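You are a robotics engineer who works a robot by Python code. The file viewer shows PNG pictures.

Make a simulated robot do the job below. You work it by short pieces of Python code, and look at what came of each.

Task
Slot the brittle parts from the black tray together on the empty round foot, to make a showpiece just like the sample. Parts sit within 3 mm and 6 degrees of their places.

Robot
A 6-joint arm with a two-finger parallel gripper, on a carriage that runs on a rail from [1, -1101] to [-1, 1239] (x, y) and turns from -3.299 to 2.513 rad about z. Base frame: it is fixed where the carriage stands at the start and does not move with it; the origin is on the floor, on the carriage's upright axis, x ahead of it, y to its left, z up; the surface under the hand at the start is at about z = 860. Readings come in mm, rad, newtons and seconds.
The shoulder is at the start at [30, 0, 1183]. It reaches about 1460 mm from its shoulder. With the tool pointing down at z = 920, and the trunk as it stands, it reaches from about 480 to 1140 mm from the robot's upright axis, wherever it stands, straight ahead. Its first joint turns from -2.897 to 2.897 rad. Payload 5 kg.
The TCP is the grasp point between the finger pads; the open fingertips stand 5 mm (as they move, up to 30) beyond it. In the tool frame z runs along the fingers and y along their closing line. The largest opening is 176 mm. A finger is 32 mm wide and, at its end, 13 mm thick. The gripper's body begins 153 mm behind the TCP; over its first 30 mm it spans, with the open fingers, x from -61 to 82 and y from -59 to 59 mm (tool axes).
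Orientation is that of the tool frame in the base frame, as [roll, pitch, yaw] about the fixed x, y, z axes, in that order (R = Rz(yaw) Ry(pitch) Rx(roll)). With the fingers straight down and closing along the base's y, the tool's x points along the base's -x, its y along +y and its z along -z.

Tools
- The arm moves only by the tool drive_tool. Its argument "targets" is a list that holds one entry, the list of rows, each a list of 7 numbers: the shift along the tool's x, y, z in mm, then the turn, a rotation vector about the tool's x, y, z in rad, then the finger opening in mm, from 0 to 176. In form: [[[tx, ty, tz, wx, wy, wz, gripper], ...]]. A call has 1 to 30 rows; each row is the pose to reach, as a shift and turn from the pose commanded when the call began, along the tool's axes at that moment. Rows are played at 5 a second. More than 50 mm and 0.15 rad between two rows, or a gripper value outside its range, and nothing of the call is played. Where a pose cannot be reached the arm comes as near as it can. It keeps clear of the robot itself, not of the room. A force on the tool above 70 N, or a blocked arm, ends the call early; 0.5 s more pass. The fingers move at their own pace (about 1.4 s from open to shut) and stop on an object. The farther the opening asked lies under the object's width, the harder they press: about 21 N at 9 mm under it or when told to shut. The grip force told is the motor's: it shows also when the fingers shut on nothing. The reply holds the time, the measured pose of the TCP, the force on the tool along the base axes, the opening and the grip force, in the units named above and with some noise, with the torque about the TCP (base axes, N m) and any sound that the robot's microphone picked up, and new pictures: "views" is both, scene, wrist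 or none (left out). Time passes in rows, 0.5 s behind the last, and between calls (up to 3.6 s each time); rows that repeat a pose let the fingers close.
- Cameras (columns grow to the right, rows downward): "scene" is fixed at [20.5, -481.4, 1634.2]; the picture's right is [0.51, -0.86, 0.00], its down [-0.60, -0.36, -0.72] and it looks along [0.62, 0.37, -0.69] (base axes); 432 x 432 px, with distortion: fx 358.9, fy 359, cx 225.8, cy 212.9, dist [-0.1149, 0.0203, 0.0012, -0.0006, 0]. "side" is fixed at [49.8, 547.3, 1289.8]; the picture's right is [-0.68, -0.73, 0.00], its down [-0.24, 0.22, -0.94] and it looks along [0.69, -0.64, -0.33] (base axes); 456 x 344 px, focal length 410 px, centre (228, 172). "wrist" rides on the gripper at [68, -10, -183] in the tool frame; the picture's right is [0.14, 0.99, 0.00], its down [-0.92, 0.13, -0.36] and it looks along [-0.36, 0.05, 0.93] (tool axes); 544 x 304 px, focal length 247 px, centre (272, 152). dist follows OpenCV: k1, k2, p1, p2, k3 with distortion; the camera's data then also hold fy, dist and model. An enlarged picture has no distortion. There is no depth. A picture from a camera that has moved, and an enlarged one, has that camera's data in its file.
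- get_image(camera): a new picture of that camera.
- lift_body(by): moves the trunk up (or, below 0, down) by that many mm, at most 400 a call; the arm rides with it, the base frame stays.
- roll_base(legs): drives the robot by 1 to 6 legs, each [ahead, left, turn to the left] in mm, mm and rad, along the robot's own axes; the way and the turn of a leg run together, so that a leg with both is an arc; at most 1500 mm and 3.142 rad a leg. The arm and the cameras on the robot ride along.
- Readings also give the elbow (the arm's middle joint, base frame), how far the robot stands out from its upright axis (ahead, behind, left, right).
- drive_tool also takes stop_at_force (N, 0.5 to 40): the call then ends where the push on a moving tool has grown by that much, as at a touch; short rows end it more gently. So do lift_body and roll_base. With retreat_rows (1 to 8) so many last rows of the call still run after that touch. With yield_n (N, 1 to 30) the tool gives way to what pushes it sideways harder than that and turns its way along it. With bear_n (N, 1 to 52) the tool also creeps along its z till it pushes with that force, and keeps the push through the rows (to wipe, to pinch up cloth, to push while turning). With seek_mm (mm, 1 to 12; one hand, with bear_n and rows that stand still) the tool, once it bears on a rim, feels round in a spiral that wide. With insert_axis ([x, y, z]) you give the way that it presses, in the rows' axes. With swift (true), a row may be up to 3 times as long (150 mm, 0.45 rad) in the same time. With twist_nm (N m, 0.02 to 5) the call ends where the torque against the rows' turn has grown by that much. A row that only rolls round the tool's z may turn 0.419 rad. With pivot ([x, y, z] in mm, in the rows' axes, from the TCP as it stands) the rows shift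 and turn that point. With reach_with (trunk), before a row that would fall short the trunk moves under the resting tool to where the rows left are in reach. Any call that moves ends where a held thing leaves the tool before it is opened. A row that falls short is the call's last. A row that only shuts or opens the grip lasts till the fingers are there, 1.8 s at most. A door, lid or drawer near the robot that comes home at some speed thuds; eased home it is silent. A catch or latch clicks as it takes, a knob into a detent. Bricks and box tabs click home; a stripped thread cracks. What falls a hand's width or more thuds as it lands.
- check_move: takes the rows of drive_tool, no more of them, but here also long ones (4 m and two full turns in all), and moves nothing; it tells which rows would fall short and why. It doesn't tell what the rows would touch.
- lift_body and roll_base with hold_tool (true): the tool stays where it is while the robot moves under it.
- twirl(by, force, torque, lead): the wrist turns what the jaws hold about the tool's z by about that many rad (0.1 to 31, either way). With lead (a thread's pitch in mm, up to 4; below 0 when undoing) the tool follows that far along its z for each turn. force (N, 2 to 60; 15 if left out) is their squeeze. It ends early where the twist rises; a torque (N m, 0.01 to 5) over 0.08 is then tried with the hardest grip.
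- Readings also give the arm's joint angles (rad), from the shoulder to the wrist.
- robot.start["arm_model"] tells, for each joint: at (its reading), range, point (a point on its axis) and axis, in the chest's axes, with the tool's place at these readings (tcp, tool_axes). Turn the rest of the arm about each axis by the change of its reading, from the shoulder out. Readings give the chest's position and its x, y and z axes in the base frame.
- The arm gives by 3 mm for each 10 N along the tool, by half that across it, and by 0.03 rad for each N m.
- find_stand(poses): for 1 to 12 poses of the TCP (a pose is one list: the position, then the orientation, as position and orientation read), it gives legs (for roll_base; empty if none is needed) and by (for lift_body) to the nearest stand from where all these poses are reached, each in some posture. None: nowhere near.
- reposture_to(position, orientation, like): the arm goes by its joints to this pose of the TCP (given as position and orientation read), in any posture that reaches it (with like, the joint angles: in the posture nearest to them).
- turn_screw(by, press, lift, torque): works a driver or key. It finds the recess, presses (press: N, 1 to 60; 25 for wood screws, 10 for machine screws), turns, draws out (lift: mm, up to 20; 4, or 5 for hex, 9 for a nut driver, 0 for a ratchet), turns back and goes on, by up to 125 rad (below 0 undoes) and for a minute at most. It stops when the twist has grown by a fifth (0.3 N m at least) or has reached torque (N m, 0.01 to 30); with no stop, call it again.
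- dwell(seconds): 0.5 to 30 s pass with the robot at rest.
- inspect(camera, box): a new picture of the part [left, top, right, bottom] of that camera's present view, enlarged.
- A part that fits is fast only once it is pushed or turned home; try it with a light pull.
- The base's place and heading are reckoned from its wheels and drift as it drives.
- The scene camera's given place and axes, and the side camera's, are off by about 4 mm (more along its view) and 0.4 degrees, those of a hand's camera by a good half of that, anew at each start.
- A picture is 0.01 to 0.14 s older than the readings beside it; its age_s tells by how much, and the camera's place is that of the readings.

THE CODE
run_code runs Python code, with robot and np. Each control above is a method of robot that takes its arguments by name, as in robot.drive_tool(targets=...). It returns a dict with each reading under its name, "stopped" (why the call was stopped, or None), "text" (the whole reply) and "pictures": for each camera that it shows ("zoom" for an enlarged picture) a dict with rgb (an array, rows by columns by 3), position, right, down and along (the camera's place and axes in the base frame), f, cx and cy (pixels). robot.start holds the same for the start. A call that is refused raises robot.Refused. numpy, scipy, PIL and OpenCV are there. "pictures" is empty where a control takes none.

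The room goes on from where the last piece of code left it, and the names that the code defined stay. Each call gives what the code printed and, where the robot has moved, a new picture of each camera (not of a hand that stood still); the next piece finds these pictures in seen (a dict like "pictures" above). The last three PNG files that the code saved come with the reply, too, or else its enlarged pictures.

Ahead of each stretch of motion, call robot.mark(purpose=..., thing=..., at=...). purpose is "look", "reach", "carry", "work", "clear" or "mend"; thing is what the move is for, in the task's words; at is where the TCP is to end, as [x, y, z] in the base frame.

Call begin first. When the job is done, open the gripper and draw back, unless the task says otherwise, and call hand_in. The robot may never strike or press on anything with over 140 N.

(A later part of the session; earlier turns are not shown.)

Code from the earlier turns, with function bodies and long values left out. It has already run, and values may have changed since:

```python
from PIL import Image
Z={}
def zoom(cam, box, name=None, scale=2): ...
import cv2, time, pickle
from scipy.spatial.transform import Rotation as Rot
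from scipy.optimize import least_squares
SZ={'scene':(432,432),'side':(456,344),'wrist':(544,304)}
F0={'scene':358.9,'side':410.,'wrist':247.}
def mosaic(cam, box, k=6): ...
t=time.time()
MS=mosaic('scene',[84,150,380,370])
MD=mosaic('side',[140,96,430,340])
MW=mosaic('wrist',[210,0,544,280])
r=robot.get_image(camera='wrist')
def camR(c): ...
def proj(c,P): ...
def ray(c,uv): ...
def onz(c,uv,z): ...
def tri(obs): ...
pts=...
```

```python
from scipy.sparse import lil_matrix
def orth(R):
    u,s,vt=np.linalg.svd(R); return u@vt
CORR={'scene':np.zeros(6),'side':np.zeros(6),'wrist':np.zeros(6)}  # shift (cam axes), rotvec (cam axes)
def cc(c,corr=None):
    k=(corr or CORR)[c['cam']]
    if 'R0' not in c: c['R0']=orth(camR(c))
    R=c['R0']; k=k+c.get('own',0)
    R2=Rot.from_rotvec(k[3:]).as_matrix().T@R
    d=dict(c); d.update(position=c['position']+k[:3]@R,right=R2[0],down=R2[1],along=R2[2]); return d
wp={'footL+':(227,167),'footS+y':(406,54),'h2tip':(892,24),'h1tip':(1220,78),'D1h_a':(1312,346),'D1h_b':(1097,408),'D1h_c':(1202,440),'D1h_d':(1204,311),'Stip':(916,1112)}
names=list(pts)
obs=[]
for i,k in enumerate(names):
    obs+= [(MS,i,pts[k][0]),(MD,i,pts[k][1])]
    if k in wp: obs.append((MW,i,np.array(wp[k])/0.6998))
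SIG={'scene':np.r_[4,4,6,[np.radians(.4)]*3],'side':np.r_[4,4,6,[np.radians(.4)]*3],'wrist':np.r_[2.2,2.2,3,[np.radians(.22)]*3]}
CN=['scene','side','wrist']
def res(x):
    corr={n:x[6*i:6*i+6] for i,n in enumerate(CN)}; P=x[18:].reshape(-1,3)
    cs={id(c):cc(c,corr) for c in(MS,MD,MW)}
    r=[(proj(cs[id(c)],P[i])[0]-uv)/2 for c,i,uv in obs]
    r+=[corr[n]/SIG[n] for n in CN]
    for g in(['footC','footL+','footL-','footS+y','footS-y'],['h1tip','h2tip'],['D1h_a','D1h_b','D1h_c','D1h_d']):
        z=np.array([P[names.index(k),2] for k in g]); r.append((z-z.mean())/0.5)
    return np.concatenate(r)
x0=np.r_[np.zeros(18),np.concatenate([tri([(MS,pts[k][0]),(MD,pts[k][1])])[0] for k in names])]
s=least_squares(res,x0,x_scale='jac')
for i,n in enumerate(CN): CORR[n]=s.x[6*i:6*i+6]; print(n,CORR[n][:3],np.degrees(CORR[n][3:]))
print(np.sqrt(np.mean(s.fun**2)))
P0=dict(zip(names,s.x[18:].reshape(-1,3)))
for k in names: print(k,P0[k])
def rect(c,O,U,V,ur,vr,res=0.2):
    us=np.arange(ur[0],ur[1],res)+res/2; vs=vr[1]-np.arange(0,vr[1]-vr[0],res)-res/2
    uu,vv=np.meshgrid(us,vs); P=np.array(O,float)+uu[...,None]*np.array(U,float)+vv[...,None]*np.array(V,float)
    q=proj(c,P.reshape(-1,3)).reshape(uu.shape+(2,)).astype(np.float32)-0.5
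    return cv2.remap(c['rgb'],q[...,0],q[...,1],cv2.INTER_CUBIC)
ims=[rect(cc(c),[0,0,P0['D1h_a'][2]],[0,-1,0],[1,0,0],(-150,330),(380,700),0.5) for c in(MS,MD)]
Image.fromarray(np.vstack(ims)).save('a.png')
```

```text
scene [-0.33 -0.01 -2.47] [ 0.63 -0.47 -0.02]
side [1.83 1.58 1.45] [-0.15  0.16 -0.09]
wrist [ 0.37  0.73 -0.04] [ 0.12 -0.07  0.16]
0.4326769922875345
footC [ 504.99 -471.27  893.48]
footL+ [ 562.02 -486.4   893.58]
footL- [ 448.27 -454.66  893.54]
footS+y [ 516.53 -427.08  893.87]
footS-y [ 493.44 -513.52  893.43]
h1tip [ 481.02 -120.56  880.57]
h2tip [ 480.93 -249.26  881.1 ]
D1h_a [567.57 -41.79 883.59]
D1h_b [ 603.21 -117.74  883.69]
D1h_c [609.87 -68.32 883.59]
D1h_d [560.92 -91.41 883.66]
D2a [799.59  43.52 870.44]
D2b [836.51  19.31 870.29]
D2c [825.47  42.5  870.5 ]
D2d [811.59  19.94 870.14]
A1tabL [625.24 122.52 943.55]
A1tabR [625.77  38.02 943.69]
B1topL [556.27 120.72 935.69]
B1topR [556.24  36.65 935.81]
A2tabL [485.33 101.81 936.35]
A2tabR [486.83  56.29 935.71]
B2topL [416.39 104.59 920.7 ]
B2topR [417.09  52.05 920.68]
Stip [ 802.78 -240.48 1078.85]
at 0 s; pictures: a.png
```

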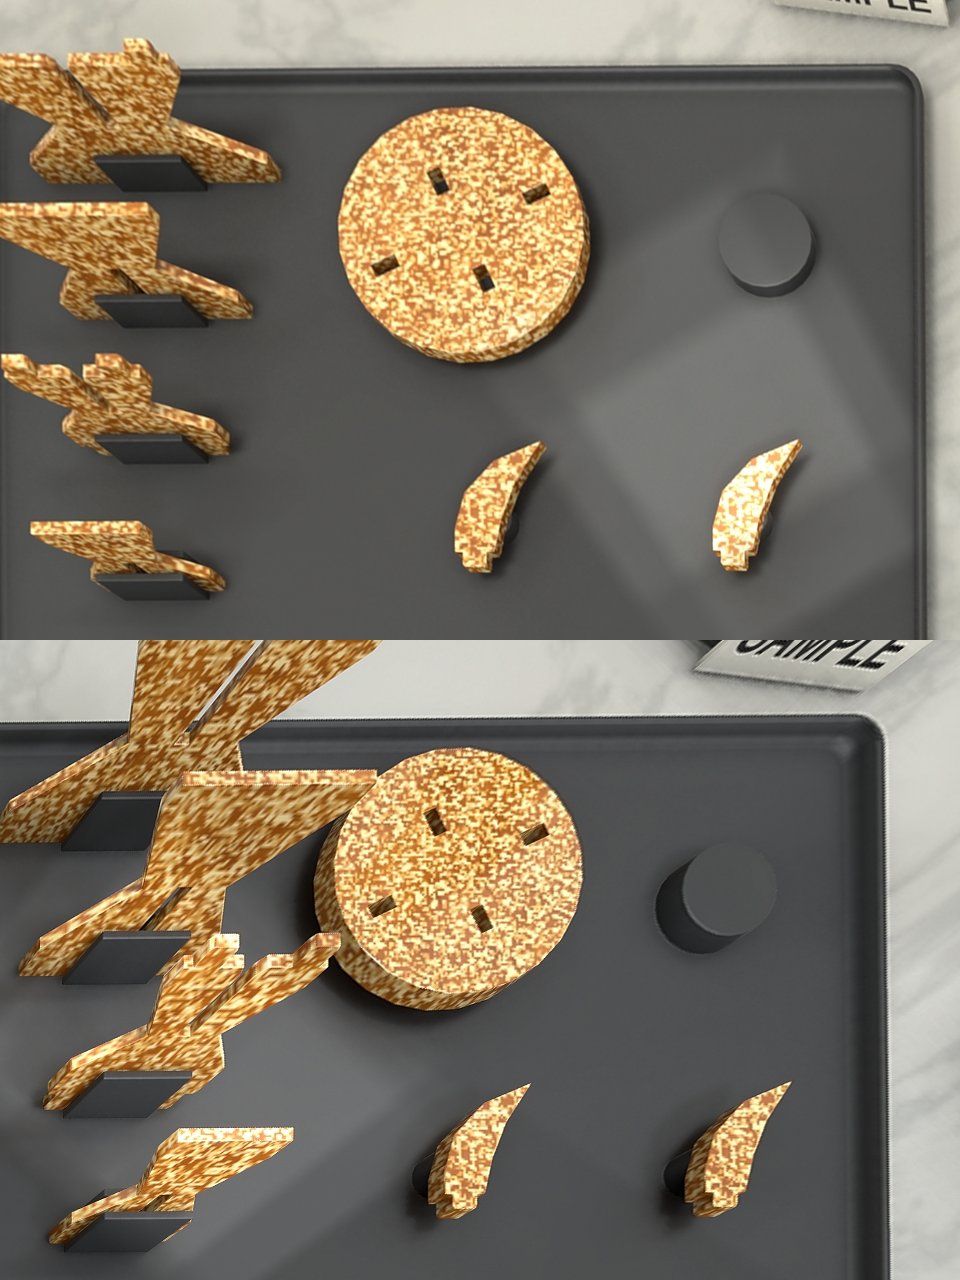

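```python
def gray(im):
    g=im.astype(np.float32); g=0.2*g[...,0]+0.5*g[...,1]+0.3*g[...,2]
    return g
def match_plane(cams,O,U,V,centres,half=6,search=3,res=0.25,blur=0.5,minscore=0.7,rawcams=None):
    """returns tracks: list of (P0,[(cam index,uv,score)])"""
    O,U,V=[np.array(a,float) for a in(O,U,V)]
    centres=np.array(centres,float); m=half+search+2
    ur=(np.floor(centres[:,0].min()-m),np.ceil(centres[:,0].max()+m)); vr=(np.floor(centres[:,1].min()-m),np.ceil(centres[:,1].max()+m))
    G=[cv2.GaussianBlur(gray(rect(c,O,U,V,ur,vr,res)),(0,0),blur/res) for c in cams]
    h=int(half/res); sr=int(search/res); out=[]
    for u,v in centres:
        j=int(round((u-ur[0])/res)); i=int(round((vr[1]-v)/res)); u=ur[0]+j*res; v=vr[1]-i*res
        T=G[0][i-h:i+h,j-h:j+h]
        if T.min()<3 or T.std()<1.5: continue
        P=O+u*U+v*V; tr=[(0,proj(cams[0],P)[0],1)]
        for k in range(1,len(cams)):
            S=G[k][i-h-sr:i+h+sr,j-h-sr:j+h+sr]
            if S.min()<3: continue
            R=cv2.matchTemplate(S,T,cv2.TM_CCOEFF_NORMED); _,mx,_,(a,b)=cv2.minMaxLoc(R)
            if mx<minscore or a in(0,2*sr) or b in(0,2*sr): continue
            gx=(R[b,a+1]-R[b,a-1])/2; gy=(R[b+1,a]-R[b-1,a])/2
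            H=np.array([[R[b,a+1]+R[b,a-1]-2*mx,(R[b+1,a+1]+R[b-1,a-1]-R[b+1,a-1]-R[b-1,a+1])/4],[0,R[b+1,a]+R[b-1,a]-2*mx]]);H[1,0]=H[0,1]
            d=-np.linalg.solve(H,[gx,gy])
            if np.abs(d).max()>1.5: continue
            du=(a+d[0]-sr)*res; dv=-(b+d[1]-sr)*res
            tr.append((k,proj(cams[k],P+du*U+dv*V)[0],mx))
        if len(tr)>1: out.append((P,tr))
    return out
def disc_centres(R,step,avoid=None):
    g=np.arange(-R,R+.1,step); c=np.array([(a,b) for a in g for b in g if a*a+b*b<=R*R])
    if avoid: c=np.array([p for p in c if not avoid(p)])
    return c
ex,ey,ez=np.eye(3)
RAW=[MS,MD,MW]
def segd(p,a,b):
    a,b=np.array(a),np.array(b);t=np.clip((p-a)@(b-a)/((b-a)@(b-a)),0,1);return np.linalg.norm(p-a-t*(b-a))
def get_tracks():
    C=[cc(c) for c in RAW]; T={}
    fc=P0['footC']; T['foot']=match_plane(C,fc,ex,ey,disc_centres(66,9,lambda p:min(segd(p,(P0['footL+']-fc)[:2],(P0['footL-']-fc)[:2]),segd(p,(P0['footS+y']-fc)[:2],(P0['footS-y']-fc)[:2]))<11))
    d=(P0['D1h_a']+P0['D1h_b'])/2; T['D1']=match_plane(C,d,ex,ey,disc_centres(54,9,lambda p:min(np.linalg.norm(p-(P0['D1h_'+k]-d)[:2]) for k in 'abcd')<12))
    d=(P0['D2a']+P0['D2b'])/2; T['D2']=match_plane(C,d,ex,ey,disc_centres(30,10),blur=0.8)
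    for n,x,cs in(('A1',622,[(y,z) for y in(-25,-15,15,25) for z in(918,927)]),('B1',553,[(y,z) for y in(-20,-10,0,10,20) for z in(912,920,928)]),('A2',482.5,[(y,z) for y in(-11,11) for z in(895,910,920)]),('B2',413.5,[(y,z) for y in(-12,0,12) for z in(905,913)])):
        T[n]=match_plane(C[:2],[x,79,0],ey,ez,cs,half=5)
    for n,y in(('H1',-90),('H2',-218.7)):
        T[n]=match_plane(C[:2],[0,y,881],ex,ey,[(432,0),(440,-1),(448,-3),(456,-8)],half=5)
    return T
TR=get_tracks()
for k,v in TR.items(): print(k,len(v),sum(len(t[1])==3 for t in v),np.mean([o[2] for t in v for o in t[1][1:]]) if v else 0)
def tri_many(C,tracks):
    n=len(tracks);A=np.zeros((n,3,3));b=np.zeros((n,3));rows=[]
    for k,c in enumerate(C):
        idx=[(i,o[1]) for i,t in enumerate(tracks) for o in t[1] if o[0]==k]
        if not idx: continue
        ii=np.array([a for a,_ in idx]);uv=np.array([a for _,a in idx])
        d=np.c_[(uv[:,0]-c['cx'])/c['f'],(uv[:,1]-c['cy'])/c['f'],np.ones(len(uv))]@camR(c);d/=np.linalg.norm(d,axis=1)[:,None]
        M=np.eye(3)-d[:,:,None]*d[:,None,:];A[ii]+=M;b[ii]+=M@c['position'];rows.append((c,ii,uv))
    P=np.linalg.solve(A,b[...,None])[...,0]
    return P,np.concatenate([(proj(c,P[ii])-uv).ravel() for c,ii,uv in rows])
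man=[(None,[(RAW.index(c) if False else [id(a) for a in RAW].index(id(c)),np.array(uv,float),1) for c,i,uv in obs if i==j]) for j in range(len(names))]
def res(x,show=False):
    corr={n:x[6*i:6*i+6] for i,n in enumerate(CN)}; C=[cc(c,corr) for c in RAW]; r=[corr[n]/SIG[n] for n in CN]
    for k,v in TR.items():
        if not v: continue
        P,e=tri_many(C,v); r.append(e/0.5)
        if k in('foot','D1','D2'): r.append((P[:,2]-P[:,2].mean())/0.2)
        if show: print(k,P.mean(0),P.std(0),e.std())
    P,e=tri_many(C,man); r.append(e/2)
    if show: print(e.std()); P0.update(zip(names,P))
    return np.concatenate(r)
s=least_squares(res,np.concatenate([CORR[n] for n in CN]),x_scale='jac',loss='soft_l1',f_scale=2)
for i,n in enumerate(CN): CORR[n]=s.x[6*i:6*i+6]; print(n,CORR[n][:3],np.degrees(CORR[n][3:]))
res(s.x,True)
for k in names: print(k,P0[k])
```

```text
foot 107 45 0.9767649993300438
D1 87 87 0.9894397046374178
D2 29 5 0.9686104760450476
A1 8 0 0.983706146478653
B1 15 0 0.9814483722050985
A2 6 0 0.982430229584376
B2 6 0 0.9819571475187937
H1 4 0 0.9886382669210434
H2 4 0 0.9593073725700378
scene [-2.52  1.46 -4.88] [ 0.78 -0.36  0.19]
side [ 2.51 -0.2   2.4 ] [-0.17  0.15  0.26]
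wrist [0.32 1.26 1.01] [0.14 0.05 0.08]
foot [ 504.61 -470.95  892.33] [34.67 37.19  0.02] 0.04680766111535513
D1 [585.86 -78.87 884.5 ] [28.28 26.18  0.01] 0.05022115400999517
D2 [818.69  31.21 872.57] [15.36 15.34  0.05] 0.11396073743006127
A1 [622.27  79.24 924.86] [ 0.03 20.54  4.49] 0.027680534660484233
B1 [552.51  78.76 923.21] [ 0.03 14.05  6.52] 0.044979572505175536
A2 [482.74  79.88 910.35] [ 0.04 10.92 10.25] 0.01374207034366449
B2 [413.01  79.19 912.14] [0.03 9.71 3.99] 0.02304994413357251
H1 [443.66 -92.01 882.46] [8.96 3.11 0.01] 0.04321684963806483
H2 [ 443.06 -220.9   882.36] [8.94 3.12 0.01] 0.05562149453427531
1.2085250062583603
footC [ 504.88 -470.94  891.88]
footL+ [ 561.96 -486.19  892.26]
footL- [ 448.   -453.93  892.2 ]
footS+y [ 516.56 -426.74  893.28]
footS-y [ 493.4  -513.32  891.4 ]
h1tip [ 481.05 -119.45  880.92]
h2tip [ 481.12 -248.39  881.37]
D1h_a [567.63 -41.66 884.51]
D1h_b [ 603.2  -117.58  884.65]
D1h_c [609.93 -68.19 884.67]
D1h_d [561.07 -91.19 884.5 ]
D2a [799.94  43.19 872.83]
D2b [836.94  18.89 872.7 ]
D2c [825.83  42.07 872.91]
D2d [811.97  19.6  872.48]
A1tabL [625.26 122.48 945.97]
A1tabR [625.78  38.16 945.82]
B1topL [556.29 121.   938.  ]
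B1topR [556.21  37.1  937.76]
A2tabL [485.22 102.4  938.35]
A2tabR [486.81  57.02 937.61]
B2topL [416.38 105.56 922.65]
B2topR [417.32  53.23 922.62]
Stip [ 802.09 -241.36 1080.05]
at 0 s; pictures: none, as the robot has not moved
```

```python
from PIL import ImageDraw
def grid(im,ur,vr,res,step=10):
    I=Image.fromarray(im); d=ImageDraw.Draw(I,'RGBA')
    for u in np.arange(np.ceil(ur[0]/step)*step,ur[1],step):
        x=(u-ur[0])/res; d.line([x,0,x,I.height],fill=(0,255,255,70)); d.text((x+2,2),'%g'%u,fill=(0,255,255,255))
    for v in np.arange(np.ceil(vr[0]/step)*step,vr[1],step):
        y=(vr[1]-v)/res; d.line([0,y,I.width,y],fill=(0,255,255,70)); d.text((2,y+2),'%g'%v,fill=(0,255,255,255))
    return np.array(I)
C=[cc(c) for c in RAW]
PL={}
for n in('A1','B1','A2','B2'):
    P,e=tri_many(C,TR[n]); m=P.mean(0); nn=np.linalg.svd(P-m)[2][2]; nn*=np.sign(nn[0]); PL[n]=m[0]; print(n,m,np.degrees(nn[1:]))
def show(ns,ur,res):
    return np.vstack([np.hstack([grid(rect(c,[PL[n],79.3,0],ey,ez,ur,(860,952),res),ur,(860,952),res) for c in C[:2]]) for n in ns])
Image.fromarray(show(['A1','B1'],(-66,66),0.16)).save('a.png')
Image.fromarray(show(['A2','B2'],(-46,46),0.125)).save('b.png')
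Image.fromarray(np.hstack([grid(rect(c,[0,y,882.4],-ey,ex,(-20,40),(408,490),0.125),(-20,40),(408,490),0.125) for y in (-89,-218) for c in C[:2]])).save('c.png')
```

```text
A1 [622.27  79.24 924.86] [ 0.07 -0.11]
B1 [552.51  78.76 923.21] [ 0.12 -0.04]
A2 [482.74  79.88 910.35] [ 0.19 -0.01]
B2 [413.01  79.19 912.14] [0.14 0.09]
at 0 s; pictures: a.png, b.png, c.png
```

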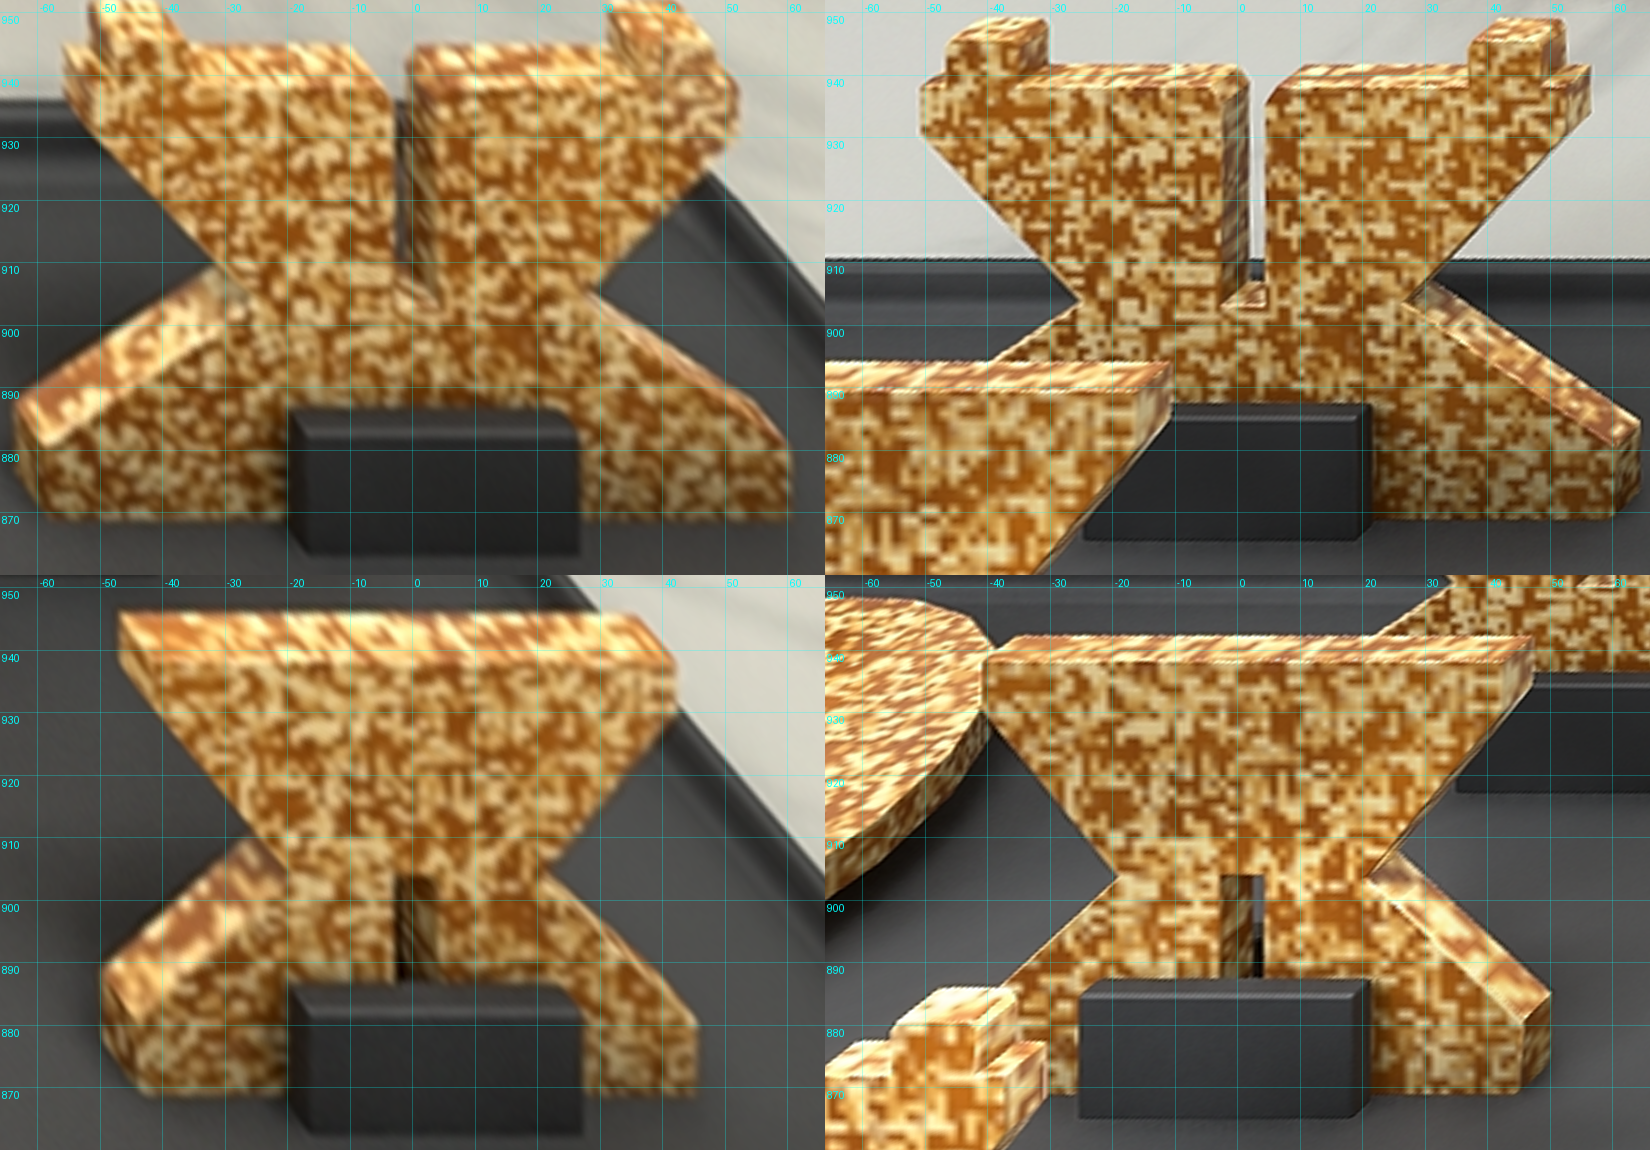

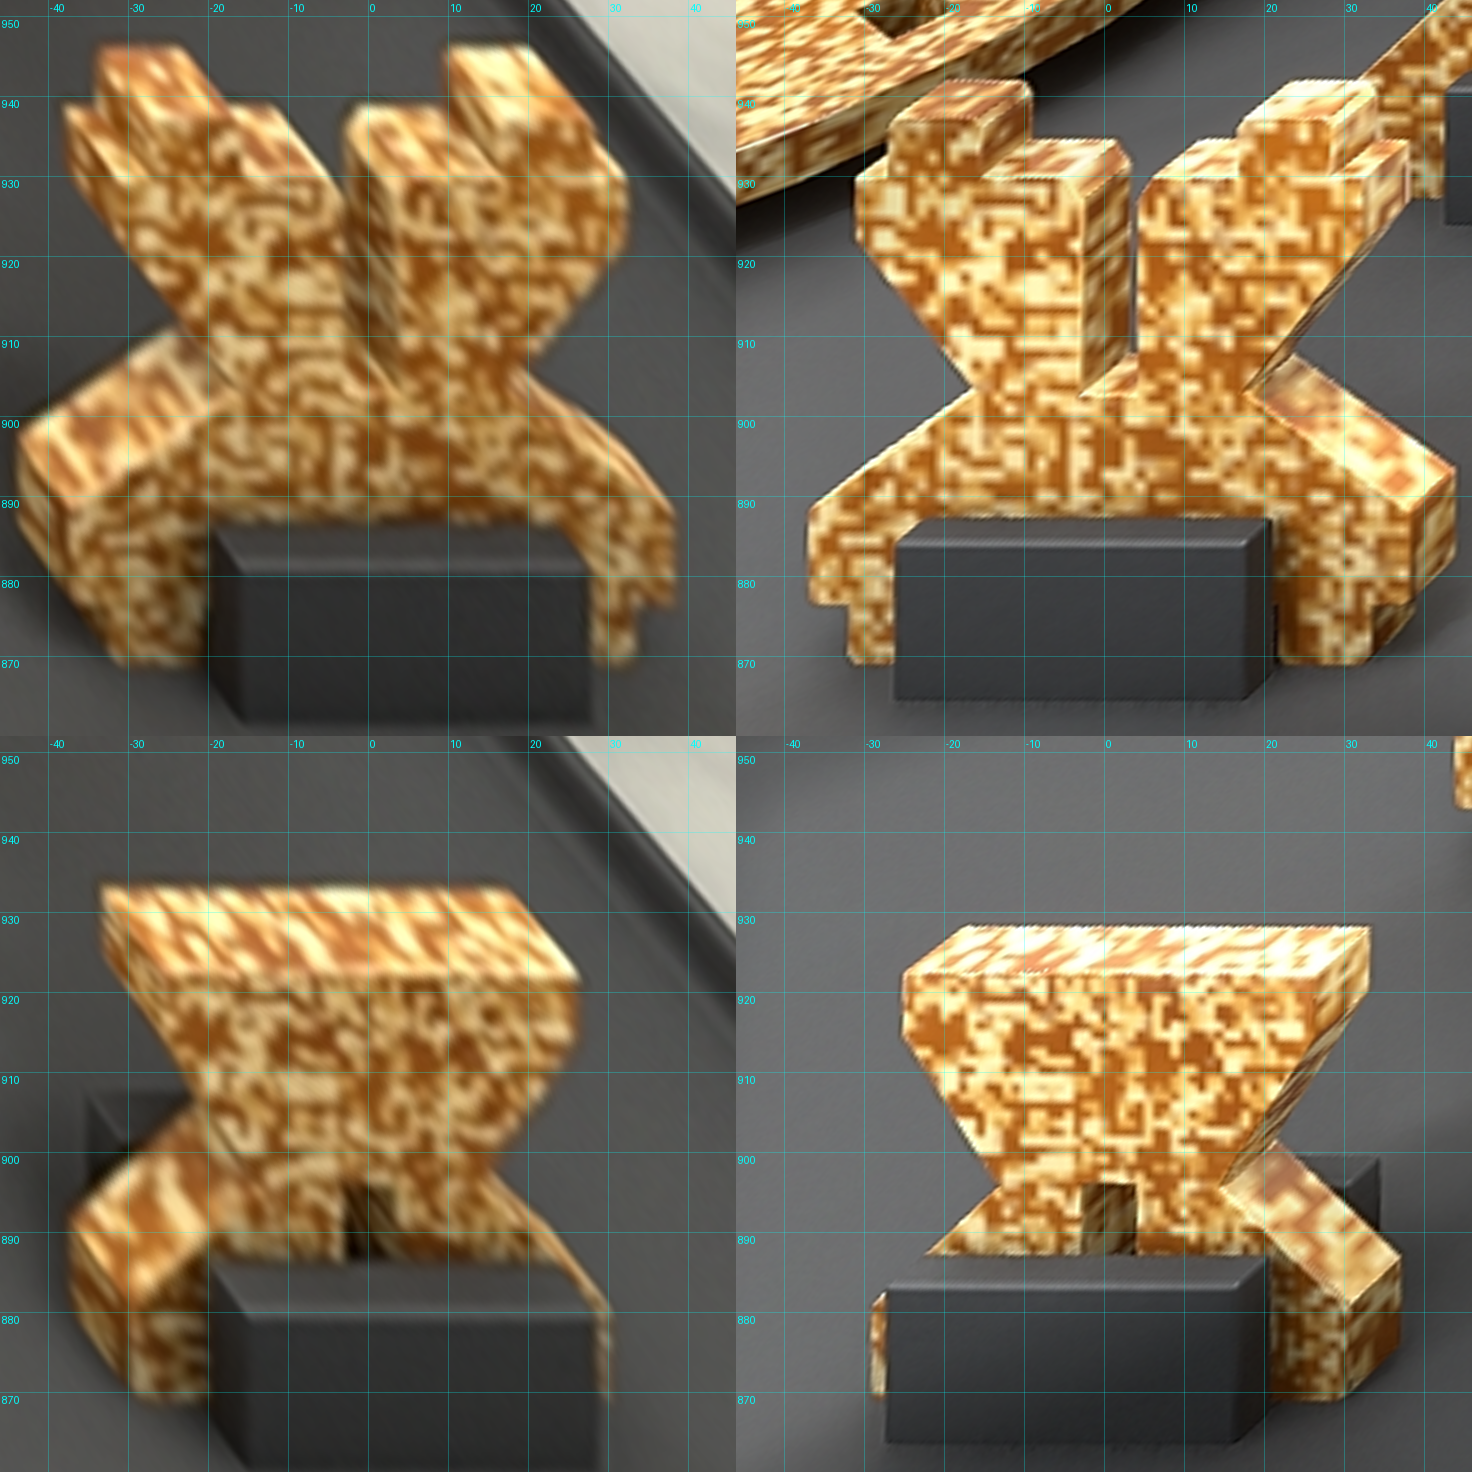

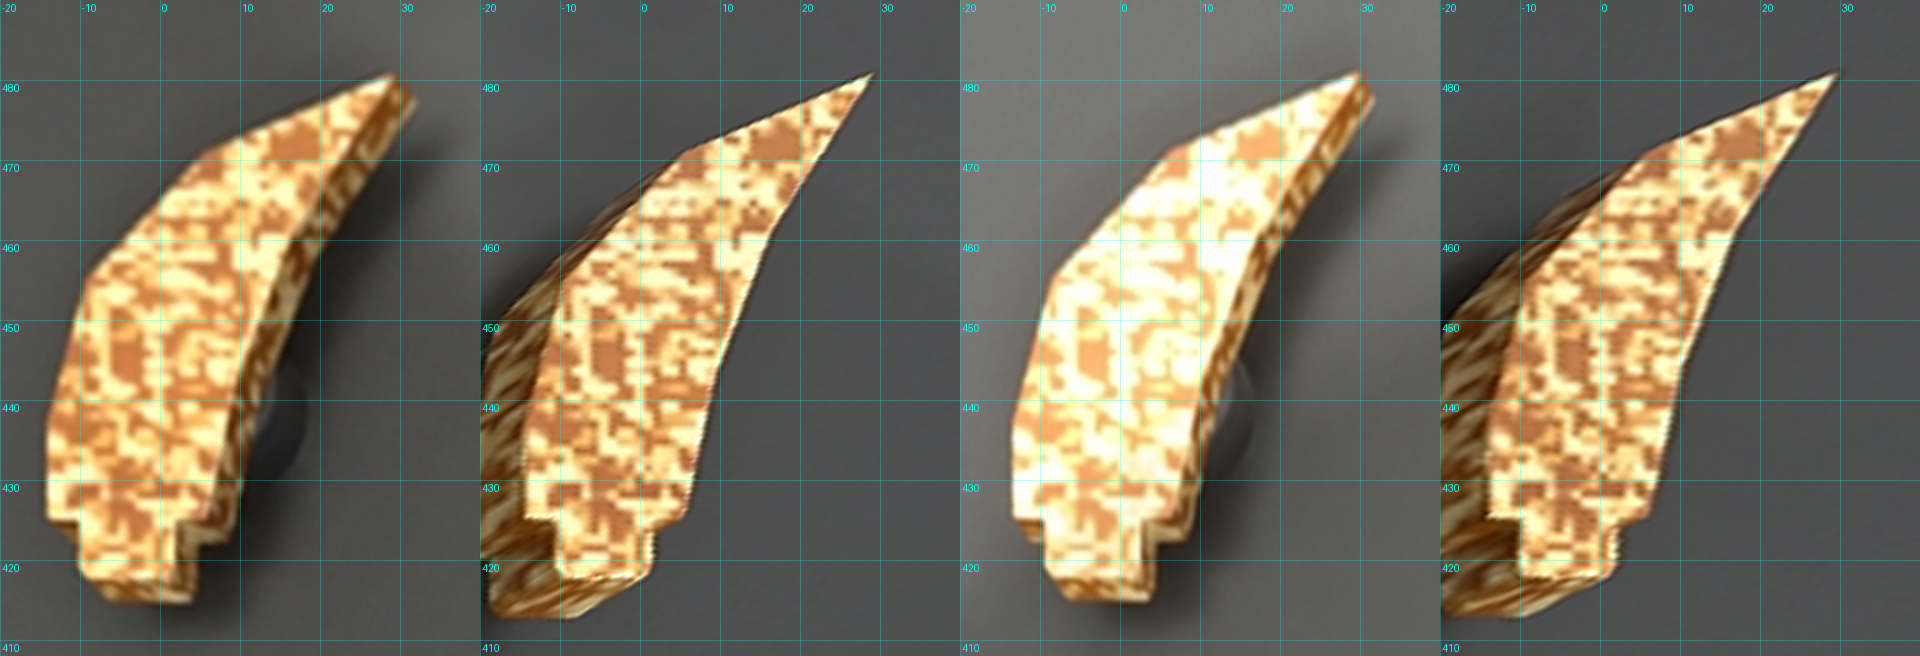

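```python
def uv(a): a=np.radians(a); return np.array([np.cos(a),np.sin(a),0]),np.array([-np.sin(a),np.cos(a),0])
def ang(v): return np.degrees(np.arctan2(v[1],v[0]))
aF=ang(P0['footL+']-P0['footL-']); aD1=ang(P0['D1h_b']-P0['D1h_a']); aD2=ang(P0['D2b']-P0['D2a']); print(aF,aD1,aD2)
cF=np.r_[P0['footC'][:2],892.33]; cD1=np.r_[((P0['D1h_a']+P0['D1h_b'])/2)[:2],884.5]; cD2=np.r_[((P0['D2a']+P0['D2b'])/2)[:2],872.57]
Image.fromarray(np.hstack([grid(rect(c,cF,*uv(aF),(-66,66),(-52,52),0.15),(-66,66),(-52,52),0.15) for c in (C[0],C[2])])).save('a.png')
Image.fromarray(np.hstack([grid(rect(c,cD1,*uv(aD1),(-66,66),(-66,66),0.15),(-66,66),(-66,66),0.15) for c in C[:2]])).save('b.png')
Image.fromarray(np.hstack([grid(rect(c,cD2,*uv(aD2),(-42,42),(-42,42),0.15),(-42,42),(-42,42),0.15) for c in C[:2]])).save('c.png')
```

```text
-15.808617607920292 -64.89387418784318 -33.296496457923126
at 0 s; pictures: a.png, b.png, c.png
```

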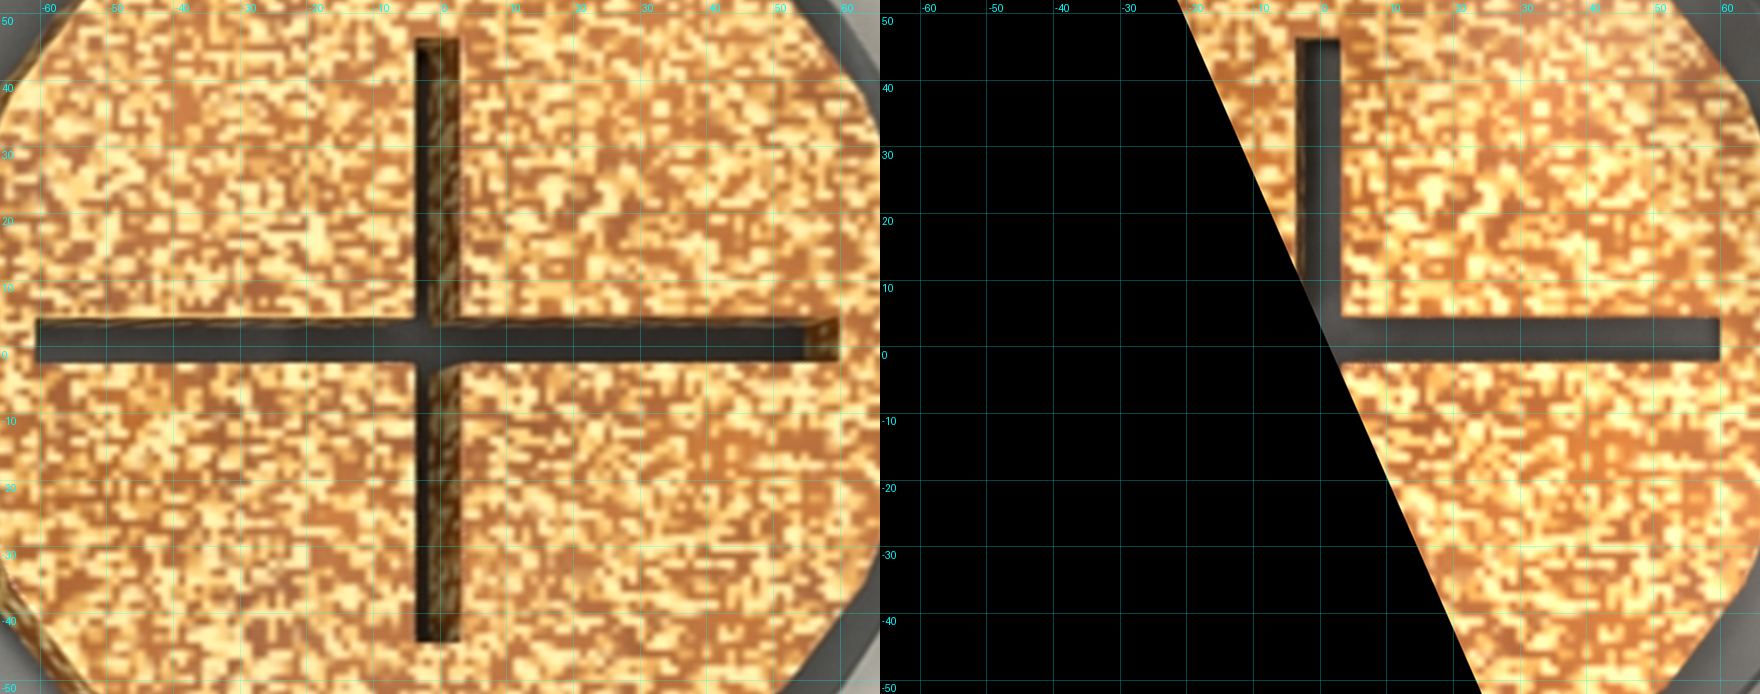

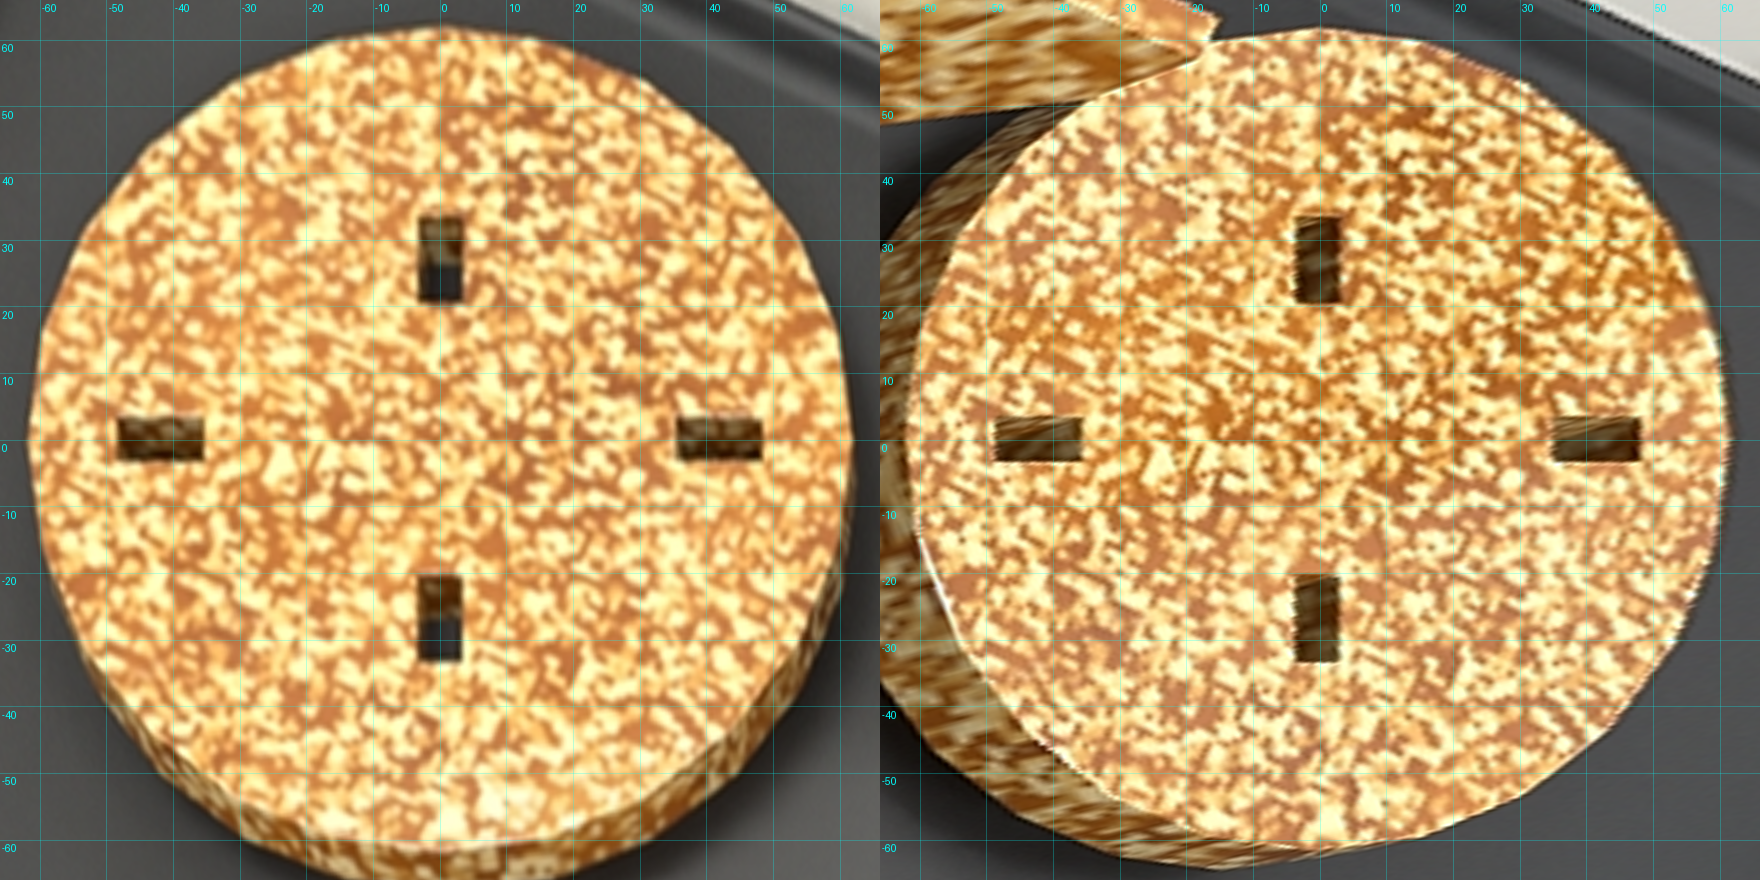

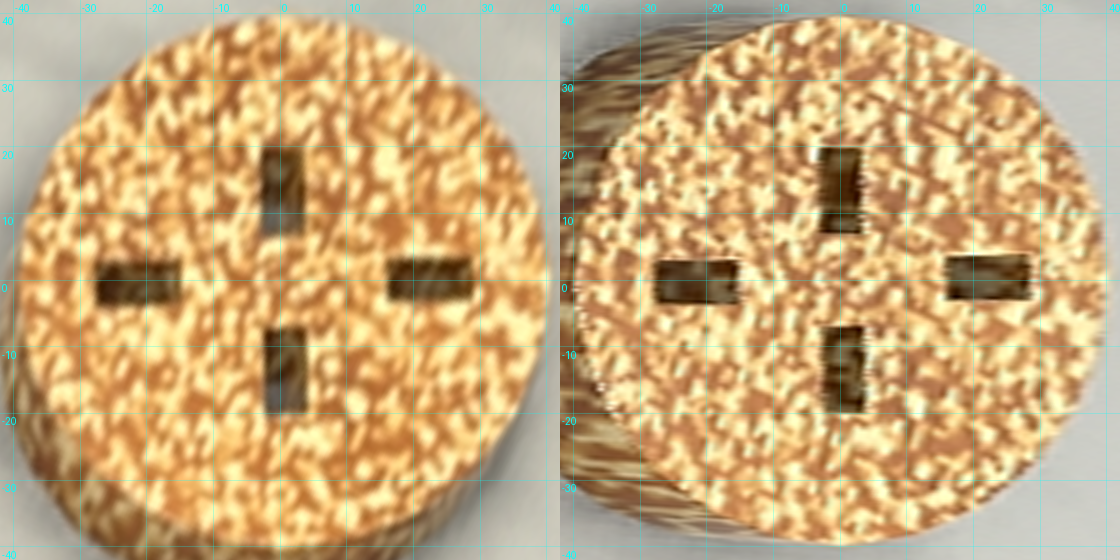

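```python
def T_(R,p):
    T=np.eye(4);T[:3,:3]=R;T[:3,3]=p;return T
inv=np.linalg.inv
def Rz(a): return Rot.from_euler('z',a,degrees=True).as_matrix()
def Rx(a): return Rot.from_euler('x',a,degrees=True).as_matrix()
def Ry(a): return Rot.from_euler('y',a,degrees=True).as_matrix()
def down(psi):
    x=uv(psi)[0];z=-ez;return np.c_[x,np.cross(z,x),z]
def poseof(r): return T_(Rot.from_euler('xyz',r['orientation']).as_matrix(),r['position'])
def row(T0,T,g):
    D=inv(T0)@T; return [float(a) for a in np.r_[D[:3,3],Rot.from_matrix(D[:3,:3]).as_rotvec(),g]]
CMD=T_(down(180),[652.0,-462.5,1136.7])
def chk(Ts,g=40):
    r=robot.check_move(targets=[[row(CMD,T,g) for T in Ts]]); return r['text']
for n,T in (('A1',T_(down(270),[625,80,948])),('A2',T_(down(270),[486,80,942])),('B2',T_(down(270),[416,102,935])),('B2-',T_(down(270),[416,58,935])),('H1',T_(down(156),[452,-93,902])),('H2',T_(down(156),[452,-222,902])),('D2',T_(down(180),[818,31,895]))):
    print(n,chk([T]))
    print('   ',robot.find_stand(poses=[[float(a) for a in np.r_[T[:3,3],Rot.from_matrix(T[:3,:3]).as_euler('xyz')]]])['text'])
GS0=mosaic('scene',[310,60,432,230]); GD0=mosaic('side',[305,0,400,100]); GW0=mosaic('wrist',[0,0,544,304],3)
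Image.fromarray(GS0['rgb']).save('a.png');Image.fromarray(GD0['rgb']).save('b.png');Image.fromarray(GW0['rgb']).save('c.png')
```

```text
A1 every row is in reach
    legs: []
by: 0.0
A2 every row is in reach
    legs: []
by: 0.0
B2 would fall short: row 1 (row 1: joint 3 at its end (1 is at the shoulder); short by 101.0 mm and 0.244 rad; the last pose is in reach with the trunk moved by -100.0 mm; with reach_with the robot looks for a place from which the rows are in reach)
    legs: []
by: -100.0
B2- would fall short: row 1 (row 1: joint 3 at its end (1 is at the shoulder); short by 95.0 mm and 0.244 rad; no clear posture reaches the last pose from here; it does with the tool turned by [-0.192, 0.192, 0.0] rad about the base axes; with reach_with the robot looks for a place from which the rows are in reach)
    legs: [[0.1, -73.8, 0.0]]
by: -100.0
H1 would fall short: row 1 (row 1: joint 3 at its end (1 is at the shoulder); short by 5.0 mm and 0.0 rad; the last pose is in reach with the trunk moved by -50.0 mm; with reach_with the robot looks for a place from which the rows are in reach)
    legs: []
by: -100.0
H2 every row is in reach
    legs: []
by: 0.0
D2 every row is in reach
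    legs: []
by: 0.0
at 0 s; pictures: scene, wrist, side, a.png, b.png, c.png
```

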